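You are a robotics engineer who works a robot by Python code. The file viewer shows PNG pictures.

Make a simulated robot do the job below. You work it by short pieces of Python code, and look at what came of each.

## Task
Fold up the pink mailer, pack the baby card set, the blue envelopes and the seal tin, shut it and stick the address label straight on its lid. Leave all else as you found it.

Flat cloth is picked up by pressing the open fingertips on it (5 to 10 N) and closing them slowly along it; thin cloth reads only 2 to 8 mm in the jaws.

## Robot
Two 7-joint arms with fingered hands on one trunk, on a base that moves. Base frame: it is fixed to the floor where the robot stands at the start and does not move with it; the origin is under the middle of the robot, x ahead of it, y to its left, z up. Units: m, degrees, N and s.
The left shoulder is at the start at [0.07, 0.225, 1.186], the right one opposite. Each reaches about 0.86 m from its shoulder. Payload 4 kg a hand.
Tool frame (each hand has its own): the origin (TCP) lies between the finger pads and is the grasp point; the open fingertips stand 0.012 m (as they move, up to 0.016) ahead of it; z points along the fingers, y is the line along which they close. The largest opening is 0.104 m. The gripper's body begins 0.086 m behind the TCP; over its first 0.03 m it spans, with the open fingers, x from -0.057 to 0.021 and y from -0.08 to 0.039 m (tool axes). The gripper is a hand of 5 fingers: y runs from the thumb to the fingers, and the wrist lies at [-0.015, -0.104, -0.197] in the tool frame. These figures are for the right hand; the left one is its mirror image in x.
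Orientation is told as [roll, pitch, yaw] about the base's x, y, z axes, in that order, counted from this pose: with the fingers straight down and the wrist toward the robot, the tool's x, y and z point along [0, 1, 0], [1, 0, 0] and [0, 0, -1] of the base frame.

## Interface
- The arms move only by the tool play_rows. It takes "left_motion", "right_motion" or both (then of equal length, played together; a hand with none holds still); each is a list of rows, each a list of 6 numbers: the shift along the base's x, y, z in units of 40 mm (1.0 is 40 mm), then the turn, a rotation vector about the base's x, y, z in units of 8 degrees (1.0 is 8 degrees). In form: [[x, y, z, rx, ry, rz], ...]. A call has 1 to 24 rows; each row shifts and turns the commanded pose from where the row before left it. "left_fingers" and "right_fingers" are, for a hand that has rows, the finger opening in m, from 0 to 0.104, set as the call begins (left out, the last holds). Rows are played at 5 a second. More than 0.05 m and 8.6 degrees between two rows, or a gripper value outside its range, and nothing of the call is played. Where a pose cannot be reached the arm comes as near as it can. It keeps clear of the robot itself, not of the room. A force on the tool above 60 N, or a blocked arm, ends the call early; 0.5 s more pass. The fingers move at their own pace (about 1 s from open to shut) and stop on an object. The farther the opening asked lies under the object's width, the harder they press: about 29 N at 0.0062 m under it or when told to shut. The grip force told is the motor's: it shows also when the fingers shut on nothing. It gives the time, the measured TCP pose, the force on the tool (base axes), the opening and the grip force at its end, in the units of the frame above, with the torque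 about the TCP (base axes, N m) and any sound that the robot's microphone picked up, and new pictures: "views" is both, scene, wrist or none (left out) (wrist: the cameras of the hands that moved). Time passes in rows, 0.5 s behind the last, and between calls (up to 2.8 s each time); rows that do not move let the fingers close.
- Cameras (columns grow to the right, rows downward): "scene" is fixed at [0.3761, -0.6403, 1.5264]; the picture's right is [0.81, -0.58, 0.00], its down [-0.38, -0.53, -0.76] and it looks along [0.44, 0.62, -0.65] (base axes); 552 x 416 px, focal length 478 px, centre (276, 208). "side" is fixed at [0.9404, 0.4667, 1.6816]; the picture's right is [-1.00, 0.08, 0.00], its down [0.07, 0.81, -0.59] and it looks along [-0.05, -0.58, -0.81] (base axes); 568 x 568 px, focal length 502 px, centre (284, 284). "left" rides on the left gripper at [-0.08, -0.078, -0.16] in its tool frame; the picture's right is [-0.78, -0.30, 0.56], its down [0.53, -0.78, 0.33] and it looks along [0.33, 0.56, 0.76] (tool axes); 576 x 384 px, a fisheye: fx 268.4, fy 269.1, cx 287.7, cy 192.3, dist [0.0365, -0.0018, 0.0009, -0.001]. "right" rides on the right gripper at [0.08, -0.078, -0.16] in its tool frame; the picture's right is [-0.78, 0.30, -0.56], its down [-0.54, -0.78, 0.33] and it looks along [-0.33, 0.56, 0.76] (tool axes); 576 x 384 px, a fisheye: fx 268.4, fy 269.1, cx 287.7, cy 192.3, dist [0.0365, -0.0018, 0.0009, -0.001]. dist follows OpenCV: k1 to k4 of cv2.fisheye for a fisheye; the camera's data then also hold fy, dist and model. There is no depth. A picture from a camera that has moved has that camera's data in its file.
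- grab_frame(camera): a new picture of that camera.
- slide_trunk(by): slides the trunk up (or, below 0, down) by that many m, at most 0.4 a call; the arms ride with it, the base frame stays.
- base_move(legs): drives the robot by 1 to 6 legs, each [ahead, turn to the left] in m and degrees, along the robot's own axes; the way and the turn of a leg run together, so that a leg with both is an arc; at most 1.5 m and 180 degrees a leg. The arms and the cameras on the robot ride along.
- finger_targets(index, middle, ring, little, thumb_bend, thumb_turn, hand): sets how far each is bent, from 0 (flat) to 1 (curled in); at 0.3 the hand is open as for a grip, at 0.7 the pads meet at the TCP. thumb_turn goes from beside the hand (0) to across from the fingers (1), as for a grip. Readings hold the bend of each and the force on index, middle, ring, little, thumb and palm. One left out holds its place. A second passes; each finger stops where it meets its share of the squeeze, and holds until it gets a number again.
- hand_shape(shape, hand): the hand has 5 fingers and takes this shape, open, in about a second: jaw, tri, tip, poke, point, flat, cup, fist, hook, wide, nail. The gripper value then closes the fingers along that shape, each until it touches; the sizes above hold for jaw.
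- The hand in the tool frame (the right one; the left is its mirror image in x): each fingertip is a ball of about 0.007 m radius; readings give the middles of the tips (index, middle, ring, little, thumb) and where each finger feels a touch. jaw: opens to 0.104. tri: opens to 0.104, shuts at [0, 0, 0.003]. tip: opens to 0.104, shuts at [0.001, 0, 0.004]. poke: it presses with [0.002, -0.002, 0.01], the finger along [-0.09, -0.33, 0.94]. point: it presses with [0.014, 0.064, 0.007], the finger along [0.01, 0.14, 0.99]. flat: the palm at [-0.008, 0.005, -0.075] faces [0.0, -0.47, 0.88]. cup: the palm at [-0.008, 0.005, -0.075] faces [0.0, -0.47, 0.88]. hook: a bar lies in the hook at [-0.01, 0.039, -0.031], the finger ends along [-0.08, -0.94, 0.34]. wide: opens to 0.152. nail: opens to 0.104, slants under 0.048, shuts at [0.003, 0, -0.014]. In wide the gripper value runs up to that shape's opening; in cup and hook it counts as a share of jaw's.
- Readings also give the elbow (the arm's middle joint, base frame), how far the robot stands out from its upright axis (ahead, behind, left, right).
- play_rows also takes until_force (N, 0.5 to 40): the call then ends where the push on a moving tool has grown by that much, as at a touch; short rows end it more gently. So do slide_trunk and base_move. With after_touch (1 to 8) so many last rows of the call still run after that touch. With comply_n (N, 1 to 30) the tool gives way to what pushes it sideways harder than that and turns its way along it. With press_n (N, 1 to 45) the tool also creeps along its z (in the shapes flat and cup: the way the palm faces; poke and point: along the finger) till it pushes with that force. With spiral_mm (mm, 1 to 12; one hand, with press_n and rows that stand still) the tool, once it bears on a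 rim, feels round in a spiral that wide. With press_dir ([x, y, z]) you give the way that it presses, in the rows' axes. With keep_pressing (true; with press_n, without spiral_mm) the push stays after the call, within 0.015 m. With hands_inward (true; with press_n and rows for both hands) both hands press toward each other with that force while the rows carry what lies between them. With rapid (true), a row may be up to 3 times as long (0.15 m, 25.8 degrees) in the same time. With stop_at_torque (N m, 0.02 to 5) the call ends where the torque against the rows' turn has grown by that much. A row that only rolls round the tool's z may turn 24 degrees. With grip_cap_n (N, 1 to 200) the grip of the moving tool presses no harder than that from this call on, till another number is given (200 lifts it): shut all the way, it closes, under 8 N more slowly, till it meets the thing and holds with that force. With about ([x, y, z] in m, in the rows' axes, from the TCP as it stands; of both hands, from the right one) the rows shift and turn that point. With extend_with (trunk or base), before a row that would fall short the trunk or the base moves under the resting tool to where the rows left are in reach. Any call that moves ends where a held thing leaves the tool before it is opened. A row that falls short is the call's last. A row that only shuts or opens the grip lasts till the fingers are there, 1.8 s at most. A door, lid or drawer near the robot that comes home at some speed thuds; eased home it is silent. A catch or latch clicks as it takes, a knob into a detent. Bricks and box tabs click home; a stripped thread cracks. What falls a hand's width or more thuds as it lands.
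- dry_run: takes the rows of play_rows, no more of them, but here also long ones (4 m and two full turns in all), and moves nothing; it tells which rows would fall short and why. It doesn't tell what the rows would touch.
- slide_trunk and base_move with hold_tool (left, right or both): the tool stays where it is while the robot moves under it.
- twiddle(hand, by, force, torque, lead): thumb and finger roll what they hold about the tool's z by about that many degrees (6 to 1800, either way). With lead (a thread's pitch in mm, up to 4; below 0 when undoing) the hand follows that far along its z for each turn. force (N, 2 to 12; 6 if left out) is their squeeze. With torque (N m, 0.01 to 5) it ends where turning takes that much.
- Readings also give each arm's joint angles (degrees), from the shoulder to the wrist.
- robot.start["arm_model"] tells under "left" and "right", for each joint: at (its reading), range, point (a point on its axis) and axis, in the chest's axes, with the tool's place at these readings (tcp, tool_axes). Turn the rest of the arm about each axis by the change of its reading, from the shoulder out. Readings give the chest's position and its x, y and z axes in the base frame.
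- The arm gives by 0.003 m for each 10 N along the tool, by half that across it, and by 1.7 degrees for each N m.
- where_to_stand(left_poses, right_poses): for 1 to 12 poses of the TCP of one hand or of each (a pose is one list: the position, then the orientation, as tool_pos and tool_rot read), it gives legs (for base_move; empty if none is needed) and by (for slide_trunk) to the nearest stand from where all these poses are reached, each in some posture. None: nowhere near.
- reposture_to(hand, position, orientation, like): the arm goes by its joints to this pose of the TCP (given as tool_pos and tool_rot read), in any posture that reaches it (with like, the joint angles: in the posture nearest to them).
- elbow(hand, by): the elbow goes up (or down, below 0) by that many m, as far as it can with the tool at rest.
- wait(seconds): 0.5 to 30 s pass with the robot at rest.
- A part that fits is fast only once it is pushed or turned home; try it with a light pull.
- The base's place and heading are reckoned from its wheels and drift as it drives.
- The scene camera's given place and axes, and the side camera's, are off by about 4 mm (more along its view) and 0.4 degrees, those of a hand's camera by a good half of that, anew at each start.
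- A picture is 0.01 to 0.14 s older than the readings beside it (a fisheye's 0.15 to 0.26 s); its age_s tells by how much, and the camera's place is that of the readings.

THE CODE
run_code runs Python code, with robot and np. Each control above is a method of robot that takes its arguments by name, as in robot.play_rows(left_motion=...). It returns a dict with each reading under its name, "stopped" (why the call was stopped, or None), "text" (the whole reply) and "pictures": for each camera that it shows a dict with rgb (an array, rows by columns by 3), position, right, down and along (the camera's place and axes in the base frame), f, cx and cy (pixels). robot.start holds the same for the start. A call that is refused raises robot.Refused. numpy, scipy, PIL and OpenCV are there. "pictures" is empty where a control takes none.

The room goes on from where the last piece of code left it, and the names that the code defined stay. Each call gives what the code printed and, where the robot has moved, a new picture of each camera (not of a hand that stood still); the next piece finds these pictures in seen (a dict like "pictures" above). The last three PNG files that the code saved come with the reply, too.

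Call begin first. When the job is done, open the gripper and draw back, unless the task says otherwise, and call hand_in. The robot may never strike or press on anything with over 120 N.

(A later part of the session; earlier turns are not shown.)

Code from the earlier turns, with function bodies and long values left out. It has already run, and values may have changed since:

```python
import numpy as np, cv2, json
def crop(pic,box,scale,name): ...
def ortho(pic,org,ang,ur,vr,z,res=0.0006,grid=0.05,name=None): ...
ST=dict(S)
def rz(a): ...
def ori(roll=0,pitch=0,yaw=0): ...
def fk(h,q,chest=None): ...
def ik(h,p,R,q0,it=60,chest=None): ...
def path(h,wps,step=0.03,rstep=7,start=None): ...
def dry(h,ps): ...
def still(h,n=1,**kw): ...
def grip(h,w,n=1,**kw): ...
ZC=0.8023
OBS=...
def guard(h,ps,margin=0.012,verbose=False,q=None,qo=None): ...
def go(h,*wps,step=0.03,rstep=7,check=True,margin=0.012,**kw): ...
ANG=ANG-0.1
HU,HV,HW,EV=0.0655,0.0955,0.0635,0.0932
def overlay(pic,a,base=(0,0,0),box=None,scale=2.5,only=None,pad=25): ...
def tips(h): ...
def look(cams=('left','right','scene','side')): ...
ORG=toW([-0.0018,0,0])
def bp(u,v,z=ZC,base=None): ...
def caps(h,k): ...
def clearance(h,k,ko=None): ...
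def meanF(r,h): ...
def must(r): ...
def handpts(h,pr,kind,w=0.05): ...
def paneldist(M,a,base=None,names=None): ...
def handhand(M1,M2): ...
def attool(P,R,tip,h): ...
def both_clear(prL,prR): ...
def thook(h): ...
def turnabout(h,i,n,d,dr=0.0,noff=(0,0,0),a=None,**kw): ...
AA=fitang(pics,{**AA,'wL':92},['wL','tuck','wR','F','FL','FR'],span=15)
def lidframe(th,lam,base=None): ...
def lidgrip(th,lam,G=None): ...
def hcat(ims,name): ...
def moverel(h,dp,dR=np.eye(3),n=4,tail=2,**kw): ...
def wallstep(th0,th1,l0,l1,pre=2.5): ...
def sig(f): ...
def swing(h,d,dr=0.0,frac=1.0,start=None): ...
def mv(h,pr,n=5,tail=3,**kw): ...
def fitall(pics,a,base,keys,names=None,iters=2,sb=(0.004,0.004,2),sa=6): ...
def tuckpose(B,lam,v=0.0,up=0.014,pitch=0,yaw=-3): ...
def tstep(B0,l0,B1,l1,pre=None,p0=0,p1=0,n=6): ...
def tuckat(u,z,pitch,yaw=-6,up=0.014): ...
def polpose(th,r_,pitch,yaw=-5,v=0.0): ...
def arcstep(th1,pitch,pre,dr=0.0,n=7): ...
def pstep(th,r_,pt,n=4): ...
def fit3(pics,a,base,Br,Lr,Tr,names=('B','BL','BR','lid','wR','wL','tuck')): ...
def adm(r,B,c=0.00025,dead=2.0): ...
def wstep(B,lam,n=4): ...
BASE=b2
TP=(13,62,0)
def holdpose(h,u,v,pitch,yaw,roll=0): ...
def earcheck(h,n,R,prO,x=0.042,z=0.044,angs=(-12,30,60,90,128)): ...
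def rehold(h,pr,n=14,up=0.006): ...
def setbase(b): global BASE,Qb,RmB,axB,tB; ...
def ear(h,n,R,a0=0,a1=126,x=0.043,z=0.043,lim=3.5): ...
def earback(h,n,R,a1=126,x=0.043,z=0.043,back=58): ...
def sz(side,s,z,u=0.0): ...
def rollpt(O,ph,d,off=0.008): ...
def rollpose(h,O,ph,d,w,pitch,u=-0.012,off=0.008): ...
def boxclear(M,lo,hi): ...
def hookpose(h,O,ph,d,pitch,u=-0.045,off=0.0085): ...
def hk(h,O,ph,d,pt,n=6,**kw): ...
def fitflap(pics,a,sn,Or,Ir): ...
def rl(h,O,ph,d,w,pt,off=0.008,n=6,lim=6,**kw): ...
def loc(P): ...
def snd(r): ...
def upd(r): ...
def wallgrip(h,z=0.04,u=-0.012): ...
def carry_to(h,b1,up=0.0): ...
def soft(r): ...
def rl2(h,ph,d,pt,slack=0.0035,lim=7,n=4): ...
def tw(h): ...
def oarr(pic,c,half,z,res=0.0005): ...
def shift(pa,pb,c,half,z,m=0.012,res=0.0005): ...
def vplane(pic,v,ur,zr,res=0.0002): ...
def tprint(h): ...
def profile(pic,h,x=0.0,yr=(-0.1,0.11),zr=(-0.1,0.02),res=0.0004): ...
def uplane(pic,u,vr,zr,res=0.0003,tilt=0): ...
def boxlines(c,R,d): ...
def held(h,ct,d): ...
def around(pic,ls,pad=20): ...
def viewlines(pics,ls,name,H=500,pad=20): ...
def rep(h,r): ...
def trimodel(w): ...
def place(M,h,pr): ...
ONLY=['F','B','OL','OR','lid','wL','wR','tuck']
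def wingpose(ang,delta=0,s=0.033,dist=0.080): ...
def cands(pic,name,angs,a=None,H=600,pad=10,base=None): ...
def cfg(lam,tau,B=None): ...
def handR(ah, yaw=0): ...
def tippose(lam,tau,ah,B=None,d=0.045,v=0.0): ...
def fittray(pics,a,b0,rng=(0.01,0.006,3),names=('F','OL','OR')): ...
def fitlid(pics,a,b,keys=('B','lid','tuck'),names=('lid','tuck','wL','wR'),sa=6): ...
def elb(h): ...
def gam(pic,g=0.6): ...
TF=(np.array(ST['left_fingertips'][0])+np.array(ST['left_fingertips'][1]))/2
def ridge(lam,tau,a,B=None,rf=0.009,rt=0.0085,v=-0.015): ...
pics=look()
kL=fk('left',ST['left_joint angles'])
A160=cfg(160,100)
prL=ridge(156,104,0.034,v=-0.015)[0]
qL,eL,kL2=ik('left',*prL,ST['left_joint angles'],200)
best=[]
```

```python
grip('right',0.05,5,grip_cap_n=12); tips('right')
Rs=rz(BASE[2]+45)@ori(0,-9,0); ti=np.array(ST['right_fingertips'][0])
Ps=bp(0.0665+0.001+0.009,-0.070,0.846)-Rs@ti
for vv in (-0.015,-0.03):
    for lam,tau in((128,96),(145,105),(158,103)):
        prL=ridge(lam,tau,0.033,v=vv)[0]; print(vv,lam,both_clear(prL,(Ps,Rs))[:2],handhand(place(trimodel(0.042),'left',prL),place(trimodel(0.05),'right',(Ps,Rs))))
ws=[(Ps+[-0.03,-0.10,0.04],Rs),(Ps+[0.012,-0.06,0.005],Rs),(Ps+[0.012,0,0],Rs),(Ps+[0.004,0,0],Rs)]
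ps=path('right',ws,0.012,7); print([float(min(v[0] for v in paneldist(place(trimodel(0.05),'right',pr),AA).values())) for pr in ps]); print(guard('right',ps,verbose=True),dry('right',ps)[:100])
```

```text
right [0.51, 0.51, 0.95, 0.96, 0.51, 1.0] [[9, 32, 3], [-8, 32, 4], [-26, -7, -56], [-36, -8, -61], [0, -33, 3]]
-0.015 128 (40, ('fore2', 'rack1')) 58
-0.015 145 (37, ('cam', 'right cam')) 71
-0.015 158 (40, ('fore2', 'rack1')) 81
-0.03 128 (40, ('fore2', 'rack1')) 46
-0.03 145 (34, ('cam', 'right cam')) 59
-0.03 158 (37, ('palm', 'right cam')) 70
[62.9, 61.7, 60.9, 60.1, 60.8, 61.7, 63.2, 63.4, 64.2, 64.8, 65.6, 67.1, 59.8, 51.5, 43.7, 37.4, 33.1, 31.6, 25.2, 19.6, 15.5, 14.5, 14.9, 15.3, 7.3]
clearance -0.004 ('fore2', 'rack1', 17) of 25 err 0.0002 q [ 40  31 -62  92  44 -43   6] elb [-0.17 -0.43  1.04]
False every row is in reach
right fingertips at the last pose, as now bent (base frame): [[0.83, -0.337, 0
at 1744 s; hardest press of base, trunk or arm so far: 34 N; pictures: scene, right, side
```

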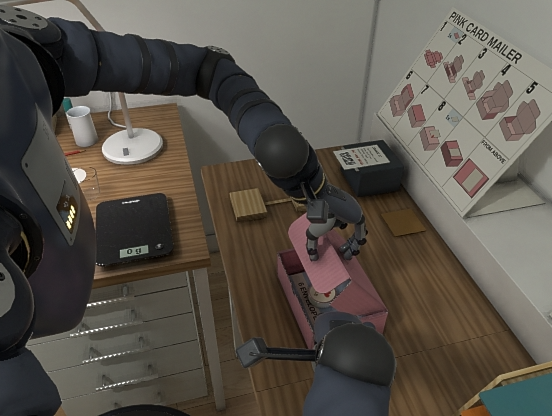

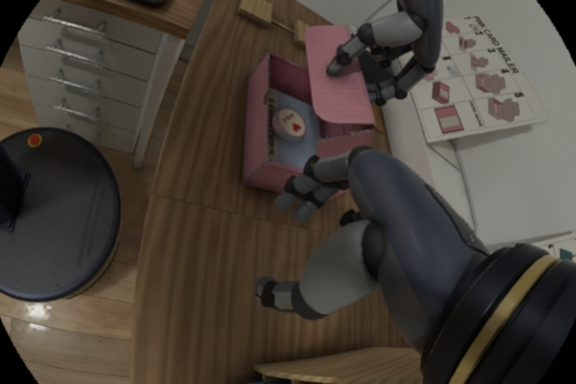

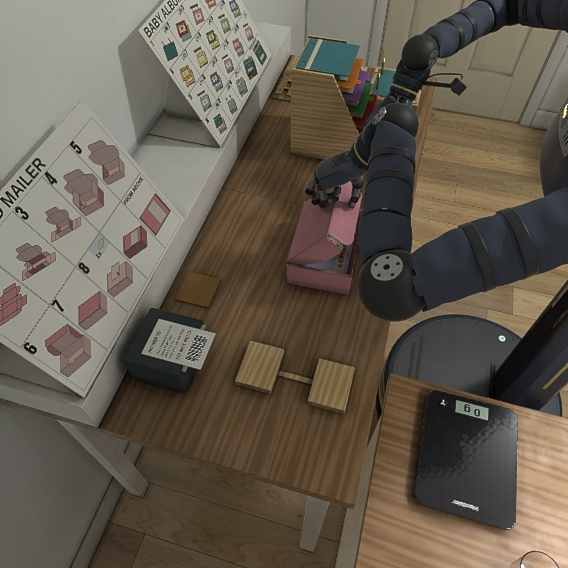

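```python
R35=rz(BASE[2]+32)@ori(0,-12,0)
def idx(u,v,z,R): return (bp(u,v,z)-R@ti,R)
ws=[idx(0.0,-0.135,0.89,R35),idx(0.06,-0.118,0.885,R35),idx(0.088,-0.10,0.885,Rs),idx(0.088,-0.075,0.87,Rs),idx(0.081,-0.070,0.846,Rs)]
ps=path('right',ws,0.012,6); print([float(min(v[0] for v in paneldist(place(trimodel(0.05),'right',pr),AA).values())) for pr in ps]); okk=guard('right',ps,0.012,verbose=True); print(dry('right',ps)[:60])
if okk:
    for w in ws: r=must(go('right',w,step=0.012,rstep=6,until_force=3)); print(elb('right'),np.round(ST['right_joint angles']))
    r=still('right',3); rep('right',r)
    pics=look(); hcat([overlay(p,AA,BASE,scale=3,only=ONLY) for p in pics[:2]],'a.png')
```

```text
[62.9, 58.7, 55.5, 51.8, 48.3, 45.2, 42.5, 39.8, 37.3, 34.0, 30.4, 26.8, 24.5, 24.1, 22.4, 18.9, 17.5, 18.7, 22.3, 18.4, 16.1, 14.6, 12.0, 9.9, 7.8]
clearance 0.027 ('fore2', 'rack1', 18) of 25 err 0.0002 q [ 42  32 -65  92  44 -41   8] elb [-0.16 -0.43  1.05]
every row is in reach
right fingertips at the last pose, as 
[-0.246 -0.5    1.046] [ 24.  46. -54. 121.  22. -51.  32.]
[-0.207 -0.466  1.041] [ 31.  38. -55. 109.  27. -49.  27.]
[-0.16  -0.457  1.074] [ 44.  37. -62.  96.  51. -44.   5.]
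[-0.157 -0.436  1.055] [ 42.  32. -63.  94.  46. -44.   8.]
[-0.164 -0.429  1.049] [ 40.  31. -64.  92.  43. -42.   8.]
[ 0.1196 -0.0854  0.8444] F [-0.  -0.2  0.1] M [0.01 0.01 0.  ] [0.1, 0.0, 0.0, 0.0, 0.1, 0.0]
at 1757 s; hardest press of base, trunk or arm so far: 34 N; pictures: scene, right, side, a.png
```

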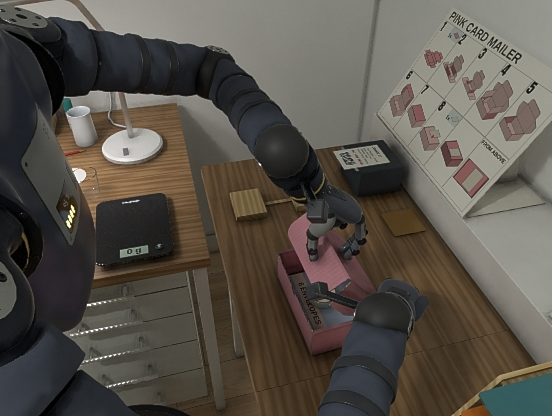

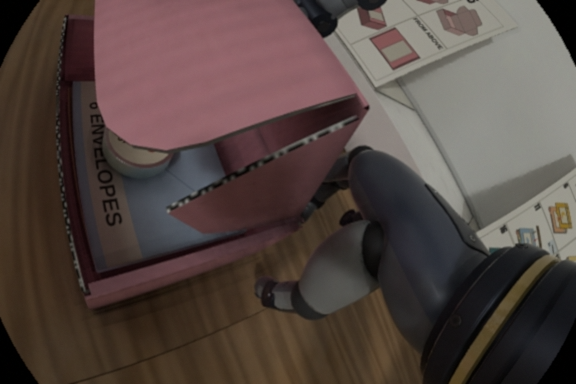

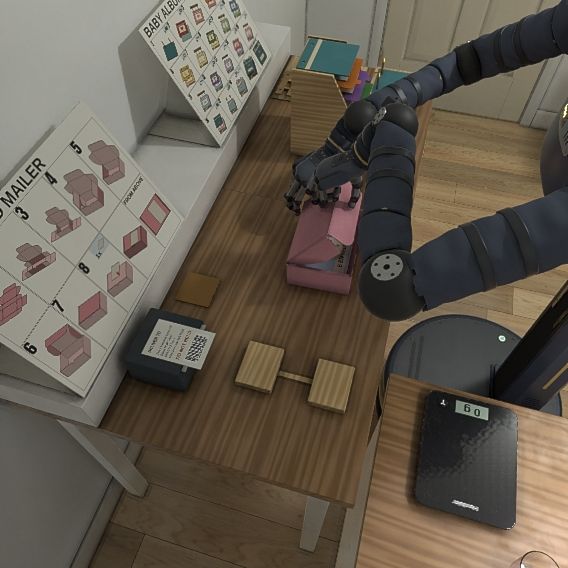

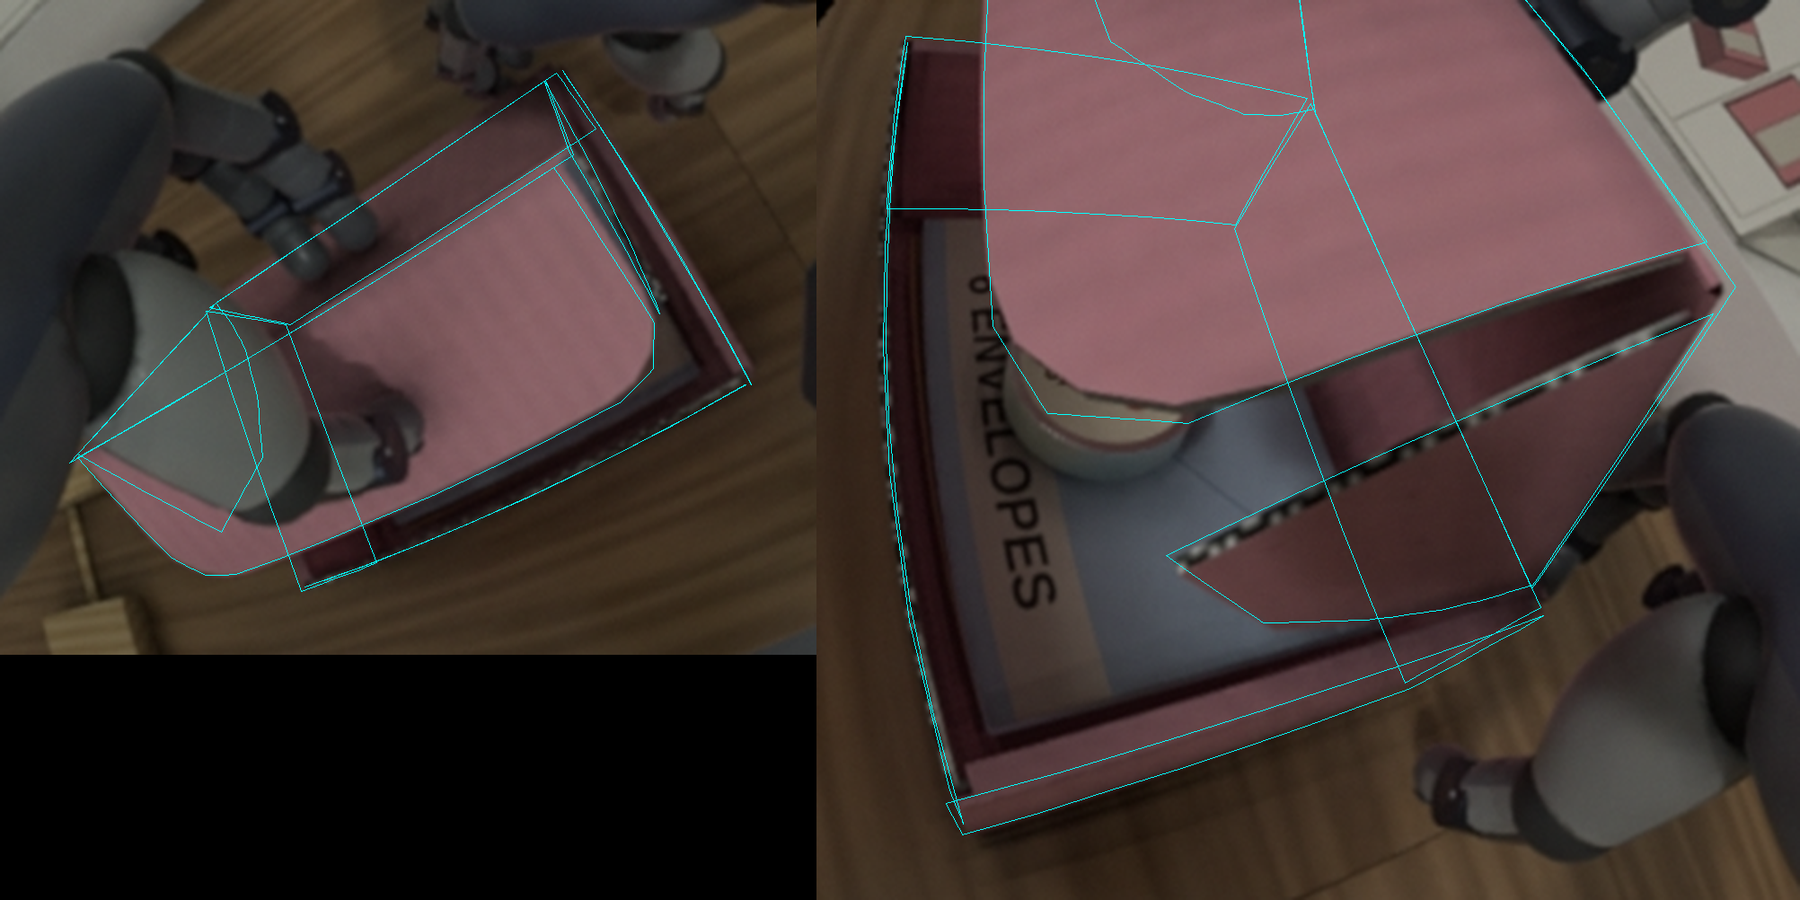

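```python
r=mv('right',idx(0.0755,-0.070,0.846,Rs),n=3,tail=3); rep('right',r)
for s,vv in [((132,97,0.031),-0.02),((139,102,0.033),-0.025),((145,104,0.033),-0.026),((149,105,0.033),-0.026)]:
    r=soft(mv('left',ridge(*s,v=vv)[0],n=5,tail=3)); print(s,end=' '); rep('left',r); print('    R',ST['right_finger forces'])
    if np.linalg.norm(meanF(r,'left'))>5: break
pics=look(); b3=fittray(pics,AA,BASE,rng=(0.002,0.002,0)); a3=fitlid(pics,cfg(s[0],s[1]),b3,sa=6)
hcat([overlay(p,a3,b3,scale=3,only=ONLY) for p in pics[:2]],'a.png'); crop(gam(pics[1],0.75),(20,0,320,330),3.3,'b.png')
```

```text
[ 0.1142 -0.0864  0.844 ] F [1.4 0.4 0.2] M [ 0.05 -0.04 -0.03] [1.7, 0.0, 0.1, 0.0, 0.0, 0.0]
(132, 97, 0.031) [ 0.0318 -0.0108  0.9435] F [-0.2  0.3  0.9] M [ 0.02 -0.01 -0.03] [0.0, 0.1, 0.0, 0.0, 0.9, 0.1]
    R [1.4, 0.0, 0.0, 0.1, 0.0, 0.0]
(139, 102, 0.033) [ 0.025  -0.0152  0.9341] F [-0.9  1.1  0.8] M [-0.03 -0.   -0.01] [0.0, 0.1, 0.0, 0.0, 1.4, 0.0]
    R [1.0, 0.0, 0.0, 0.1, 0.0, 0.1]
(145, 104, 0.033) [ 0.017  -0.0163  0.9204] F [-1.3  0.8  1. ] M [0.05 0.05 0.  ] [0.0, 0.0, 0.1, 0.0, 1.3, 0.0]
    R [1.0, 0.0, 0.1, 0.0, 0.0, 0.1]
(149, 105, 0.033) [ 0.0158 -0.0163  0.9123] F [-1.2  0.   0.7] M [-0.01  0.02 -0.02] [0.0, 0.0, 0.0, 0.0, 1.7, 0.0]
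    R [1.5, 0.1, 0.0, 0.1, 0.1, 0.0]
tray [0.0499 0.0105 1.513 ] 555.82
B 88.1 lam 150.1 tuck 102.2 618.472
at 1767 s; hardest press of base, trunk or arm so far: 34 N; pictures: scene, right, left, side, a.png, b.png
```

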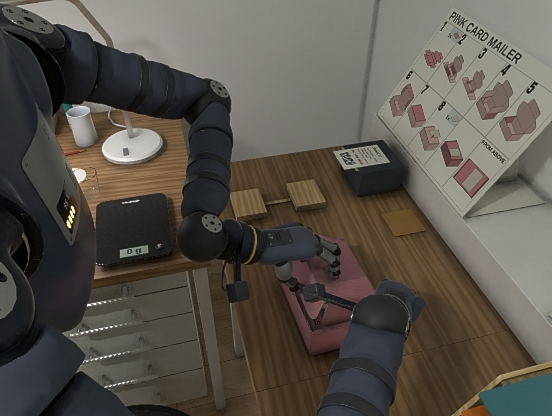

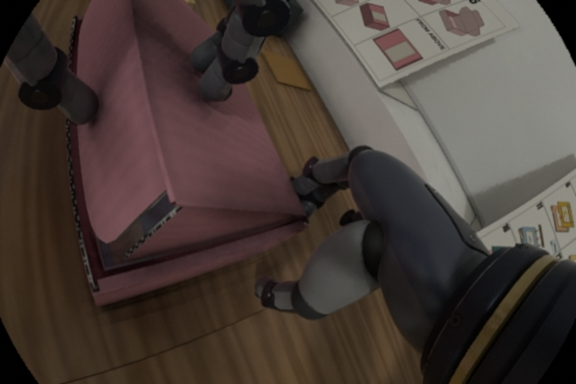

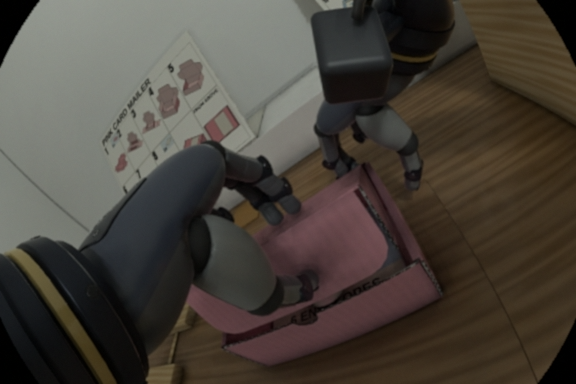

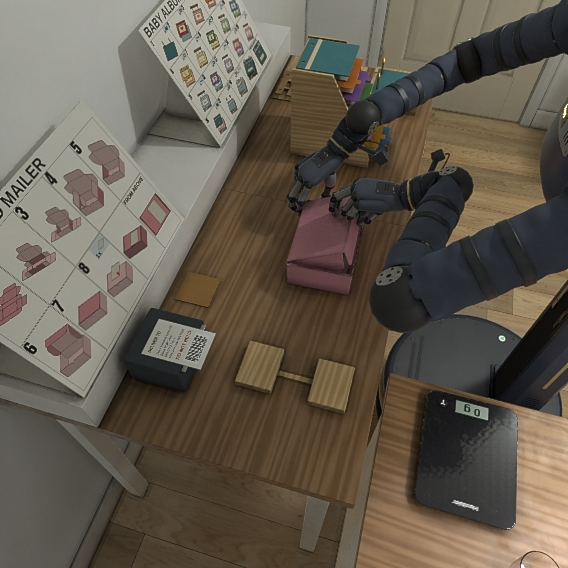

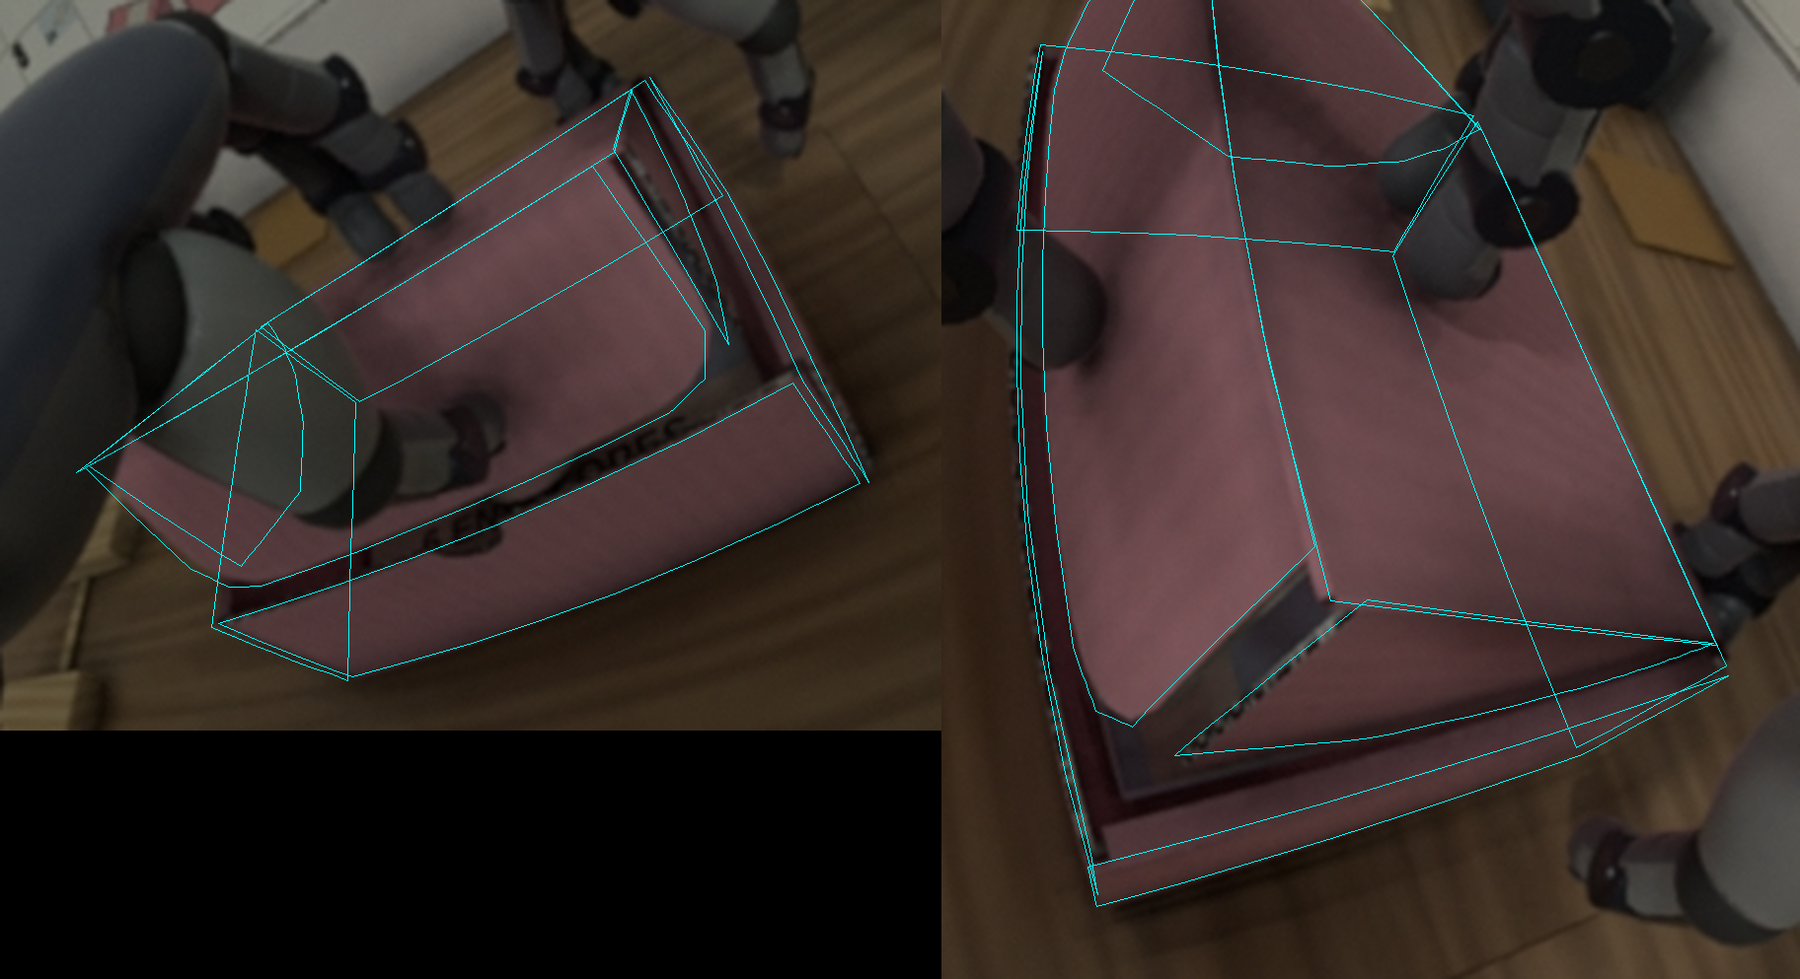

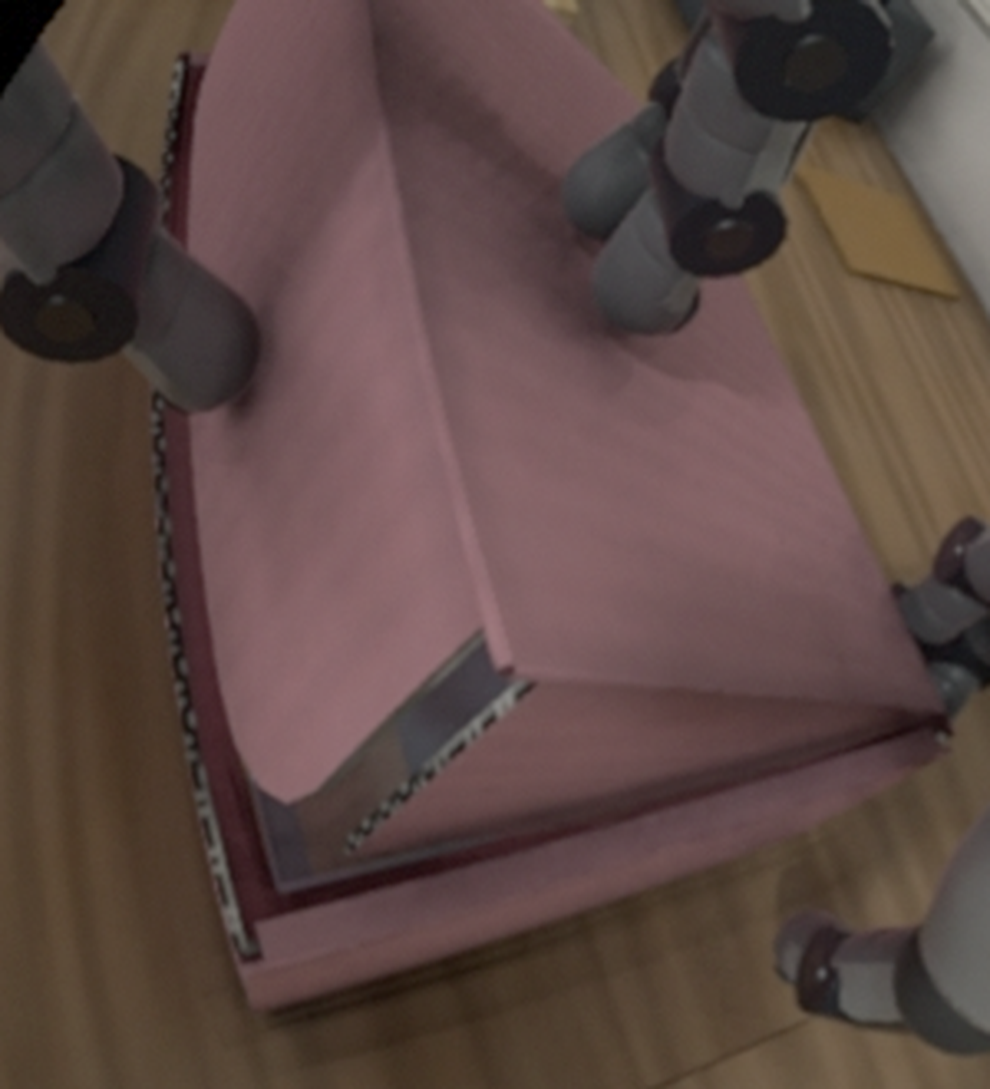

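```python
AA.update(a3)
for s,vv in [((153,105.5,0.034),-0.026),((157,104,0.035),-0.026),((160.5,101,0.036),-0.026)]:
    r=soft(mv('left',ridge(*s,v=vv)[0],n=4,tail=3)); print(s,end=' '); rep('left',r); print('    R',ST['right_finger forces'])
    if np.linalg.norm(meanF(r,'left'))>4: break
pics=look(); a3=fitlid(pics,cfg(s[0],s[1]),BASE,sa=4)
crop(gam(pics[1],0.75),(20,0,320,330),3.3,'b.png'); crop(gam(pics[0],0.75),(180,140,460,380),4,'a.png')
```

```text
(153, 105.5, 0.034) [ 0.0128 -0.0163  0.9067] F [-1.2 -0.1  0.8] M [ 0.   -0.01  0.01] [0.1, 0.0, 0.0, 0.1, 1.2, 0.0]
    R [1.1, 0.0, 0.0, 0.1, 0.1, 0.0]
(157, 104, 0.035) [ 0.0098 -0.0168  0.8983] F [-1.5  0.5  0.6] M [-0.01  0.02 -0.04] [0.1, 0.0, 0.0, 0.1, 1.0, 0.1]
    R [1.0, 0.0, 0.1, 0.0, 0.1, 0.0]
(160.5, 101, 0.036) [ 0.0103 -0.0171  0.8944] F [-1.4  0.2  0.5] M [ 0.   -0.03 -0.04] [0.5, 0.8, 0.0, 0.1, 1.2, 0.0]
    R [0.8, 0.0, 0.0, 0.1, 0.0, 0.0]
B 88.8 lam 158.8 tuck 103.0 630.253
at 1772 s; hardest press of base, trunk or arm so far: 34 N; pictures: scene, left, side, b.png, a.png
```

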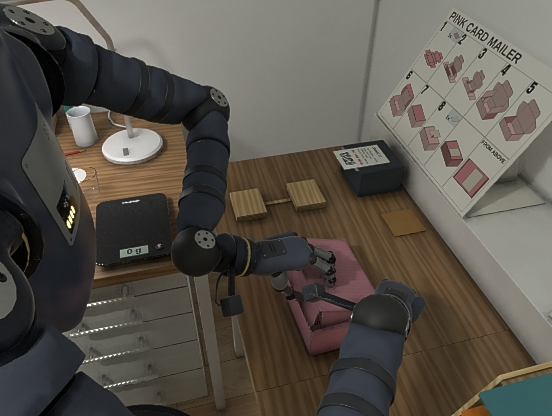

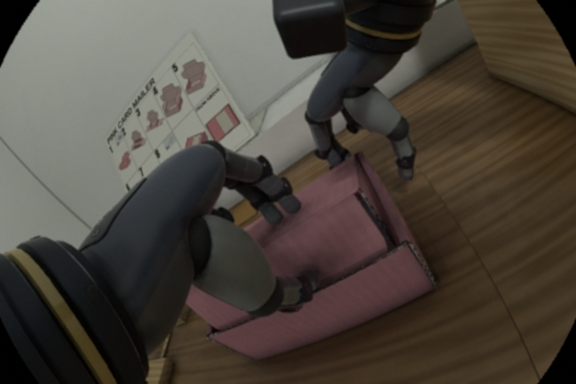

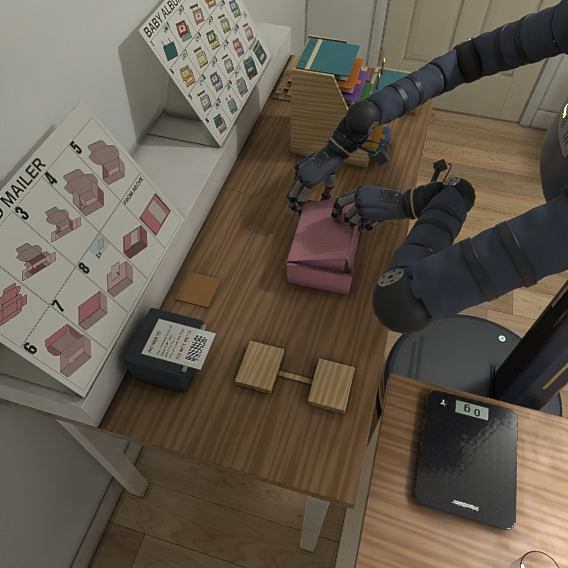

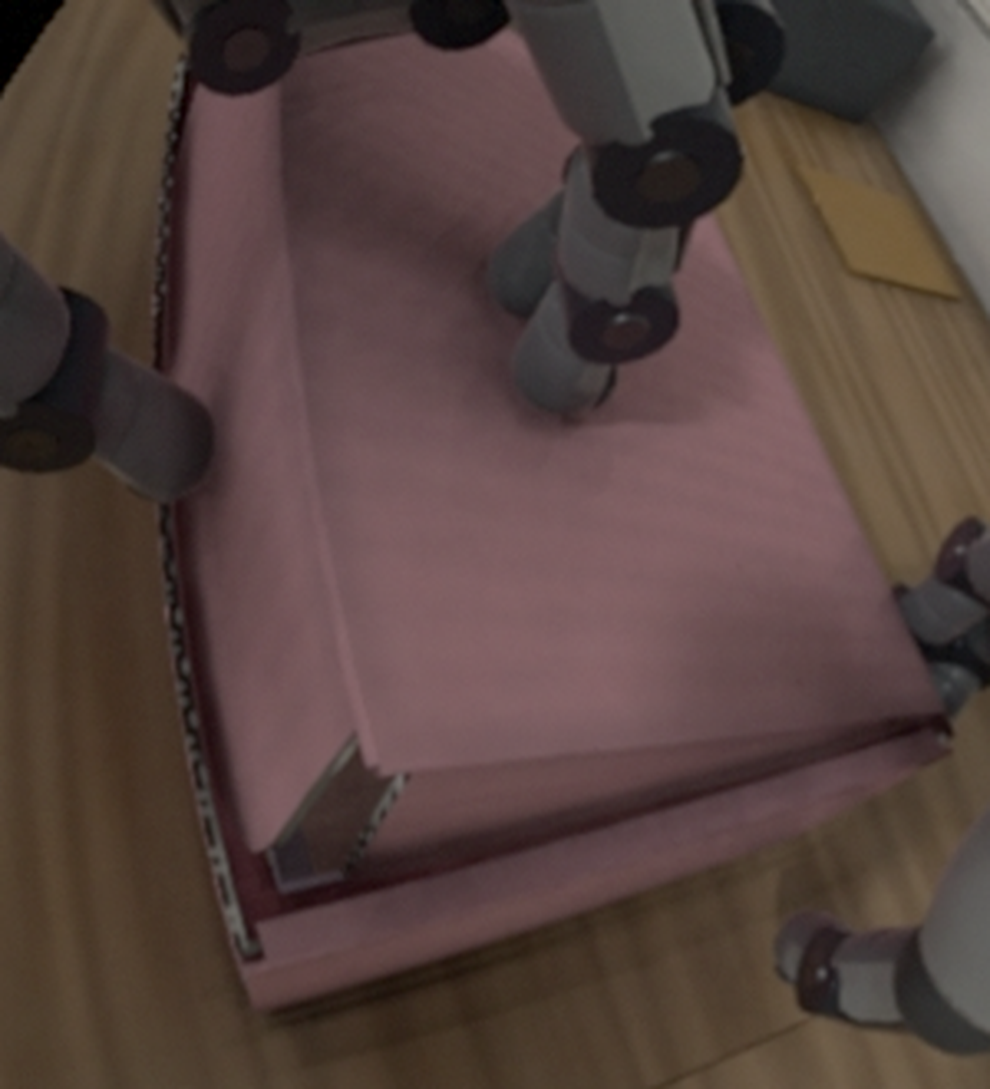

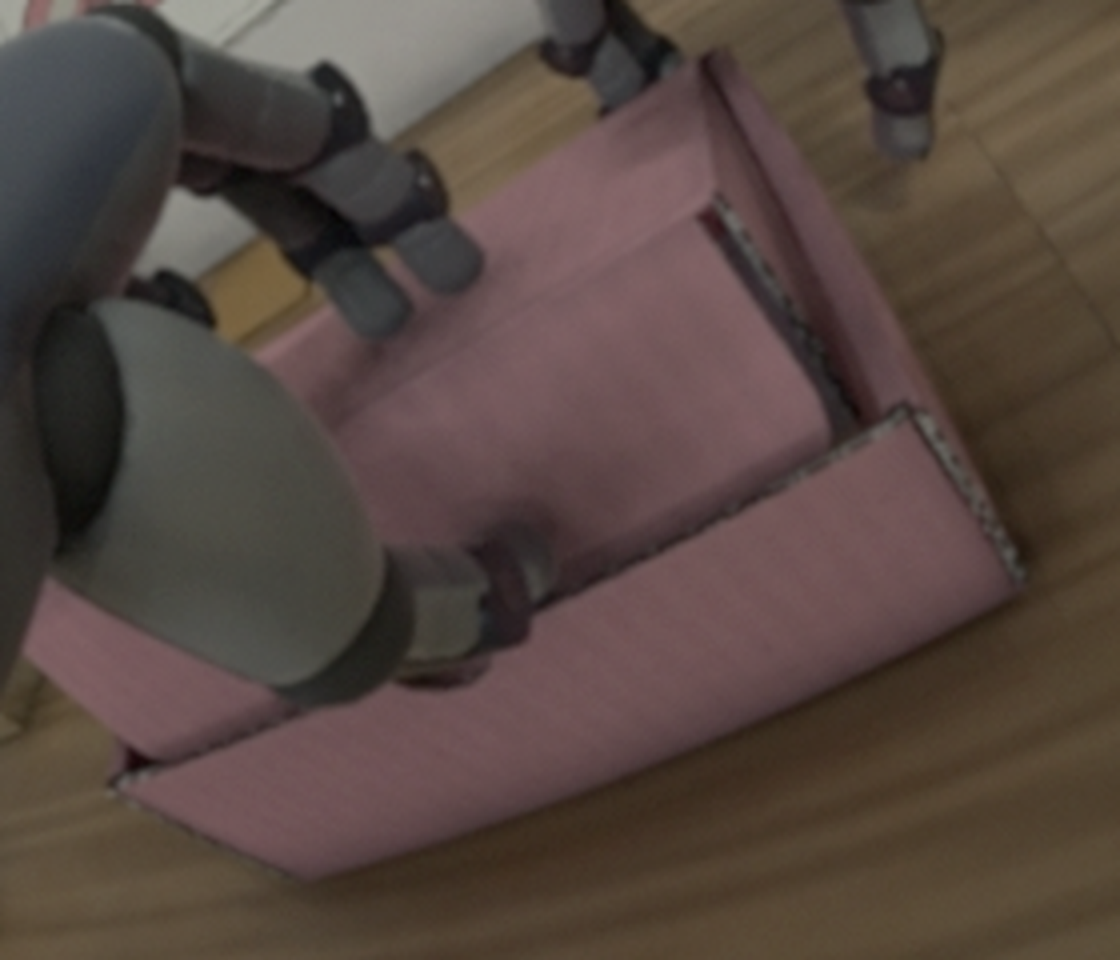

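```python
def lidtouch(lam,a,ah,v=-0.015,rf=0.009,B=None):
    B=AA['B'] if B is None else B; c,s=lambda x:np.cos(np.radians(x)),lambda x:np.sin(np.radians(x))
    H=np.array([HU+HW*c(B),HW*s(B)]); eL=np.array([c(lam),s(lam)]); nL=np.array([s(lam),-c(lam)])
    F=H+(0.128-a)*eL+rf*nL; R=handR(ah); return (bp(F[0],v,ZC-0.001+F[1])-R@TF,R)
print(ridge(160.5,101,0.036)[1:])
ah0=ridge(160.5,101,0.036)[1]
r=soft(mv('left',lidtouch(162,0.029,ah0-6,v=-0.024),n=4,tail=3)); rep('left',r); print(ST['right_finger forces'])
ws=[idx(0.086,-0.072,0.848,Rs),idx(0.088,-0.10,0.875,Rs),idx(0.06,-0.125,0.885,R35),idx(0.0,-0.16,0.90,R35)]
for w in ws: r=must(go('right',w,step=0.012,rstep=6))
r=must(go('right',([-0.02,-0.19,0.92],ori(0,0,55)),step=0.015))
r=still('left',2); rep('left',r)
pics=look(); crop(gam(pics[0],0.75),(180,140,460,380),4,'a.png')
```

```text
(np.float64(117.28929909999121), 0.030261077816569663)
[ 0.0008 -0.0155  0.8975] F [ 0.3 -0.3  0.8] M [ 0.04 -0.03 -0.01] [0.2, 0.5, 0.0, 0.0, 0.0, 0.1]
[0.0, 0.0, 0.1, 0.1, 0.0, 0.0]
[ 0.0005 -0.0154  0.8973] F [0.3 0.1 0.3] M [0.02 0.01 0.01] [0.0, 0.1, 0.0, 0.1, 0.1, 0.1]
at 1781 s; hardest press of base, trunk or arm so far: 34 N; pictures: scene, right, left, side, a.png
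```

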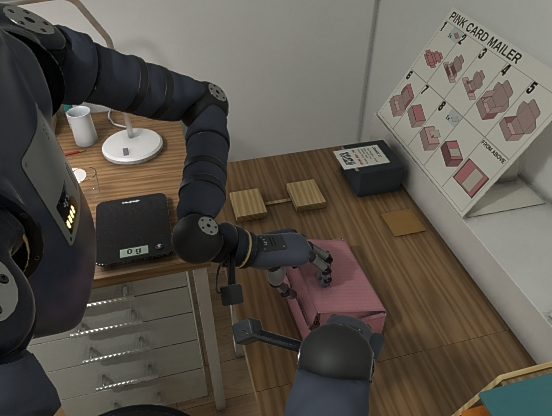

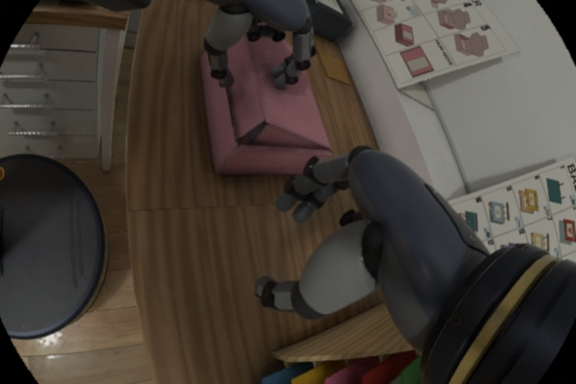

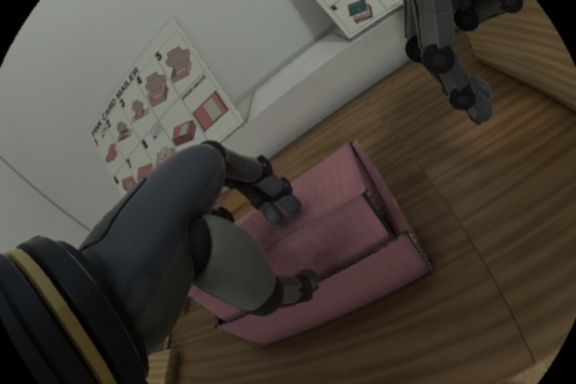

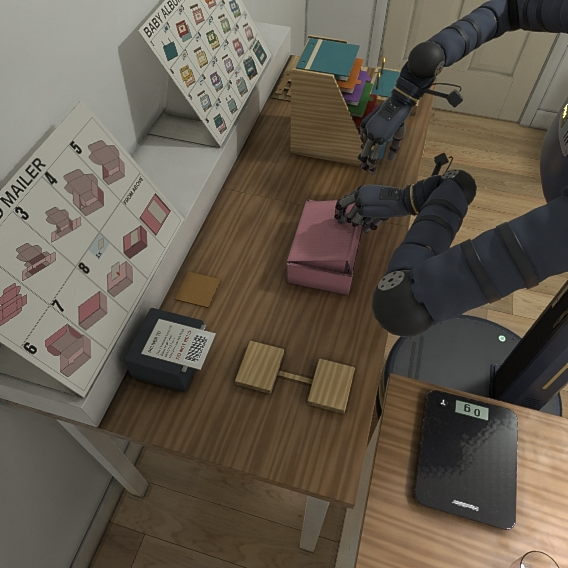

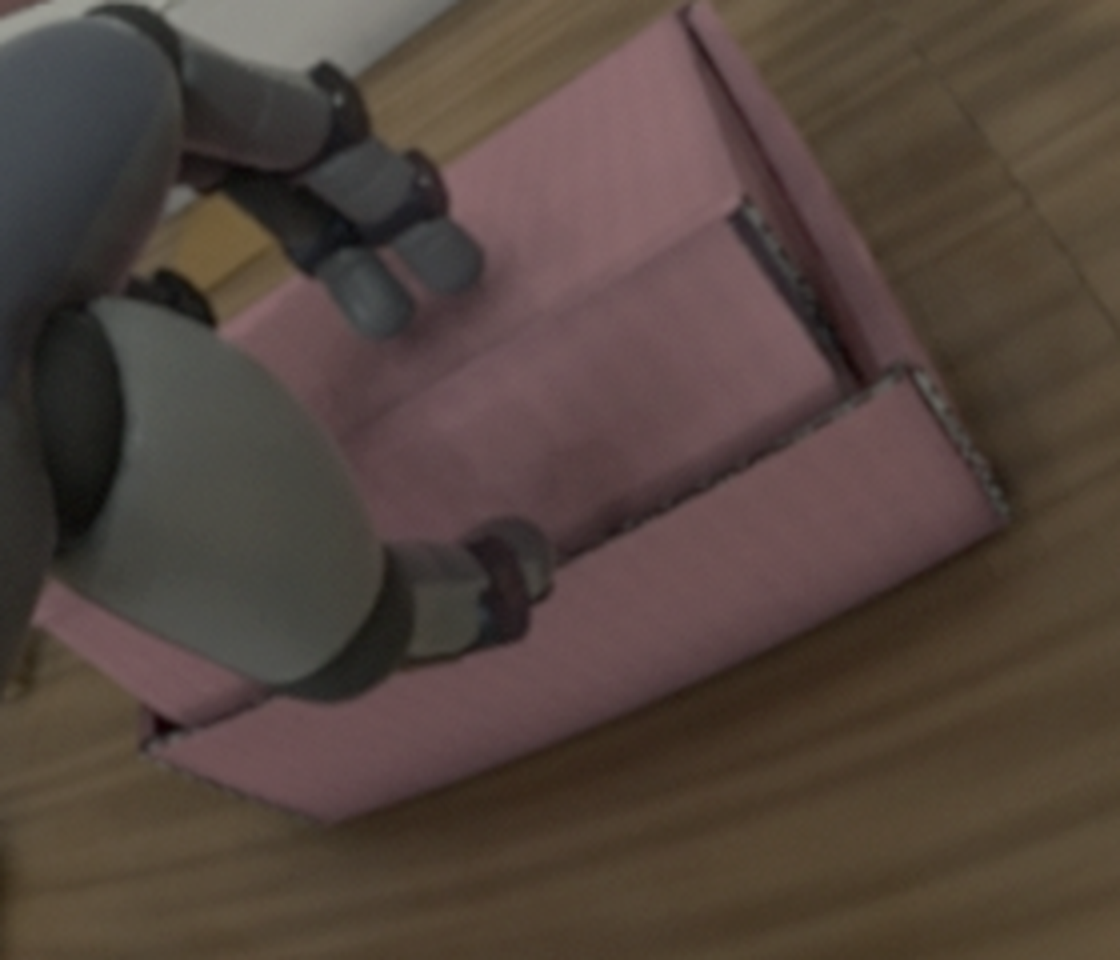

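```python
for lam,a,ah,vv in [(163,0.028,100,-0.02),(164,0.027,88,-0.014),(166,0.026,78,-0.008),(169,0.025,76,-0.004),(172,0.024,76,0),(175,0.023,76,0),(177,0.022,76,0),(179,0.022,76,0),(180.5,0.022,76,0)]:
    pr=lidtouch(lam,a,ah,v=vv)
    if not guard('left',path('left',[pr],0.01,4)): break
    r=soft(mv('left',pr,n=4,tail=3)); print(lam,end=' '); rep('left',r)
    if np.linalg.norm(meanF(r,'left'))>4: break
tprint('left')
pics=look(); a3=fitlid(pics,cfg(lam,92),BASE,sa=4)
crop(gam(pics[1],0.75),(180,0,380,200),5,'b.png'); crop(gam(pics[0],0.75),(180,100,480,380),4,'a.png')
```

```text
163 [-0.0024 -0.0111  0.9008] F [-0.2 -0.1  0. ] M [-0.01 -0.    0.  ] [0.0, 0.0, 0.0, 0.0, 0.0, 0.1]
164 [-0.0041 -0.0056  0.9063] F [-0.   0.1  0.1] M [-0.   -0.02 -0.02] [0.0, 0.9, 0.1, 0.0, 0.0, 0.0]
166 [-0.0029  0.0009  0.9074] F [-0.  -0.4  0.9] M [ 0.    0.   -0.01] [0.0, 0.7, 0.0, 0.0, 0.0, 0.1]
169 [-0.0096  0.0047  0.9027] F [ 0.4 -0.2  0.7] M [ 0.04 -0.01  0.  ] [0.0, 0.7, 0.0, 0.0, 0.0, 0.1]
172 [-0.0084  0.0074  0.8995] F [-0.1 -0.1  0.4] M [-0.   -0.02  0.01] [0.2, 0.2, 0.1, 0.0, 0.0, 0.0]
175 [-0.0129  0.009   0.8937] F [0.5 0.2 0.6] M [ 0.04 -0.    0.  ] [0.6, 0.0, 0.0, 0.0, 0.1, 0.1]
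177 [-0.0138  0.0104  0.8895] F [-0.3 -0.   0.6] M [ 0.   -0.01  0.01] [0.4, 0.1, 0.0, 0.0, 0.1, 0.0]
179 [-0.0145  0.0073  0.8869] F [-0.2  0.4  0.6] M [ 0.05 -0.01 -0.03] [0.5, 0.0, 0.0, 0.0, 0.0, 0.1]
180.5 [-0.0121  0.0077  0.8818] F [-0.1 -0.   0.5] M [0.02 0.01 0.01] [0.4, 0.0, 0.0, 0.1, 0.0, 0.0]
ff [0.4, 0.0, 0.0, 0.1, 0.0, 0.0] w 0.0417 tips [[0.0142, -0.0001, 0.8713], [0.0132, 0.0162, 0.8708], [-0.0061, 0.0329, 0.9384], [-0.0412, 0.0066, 0.886]]
touch [[0.014, 0.0028, 0.8622], None, None, None]
B 94.8 lam 177.8 tuck 90.5 622.41
at 1796 s; hardest press of base, trunk or arm so far: 34 N; pictures: scene, left, side, b.png, a.png
```

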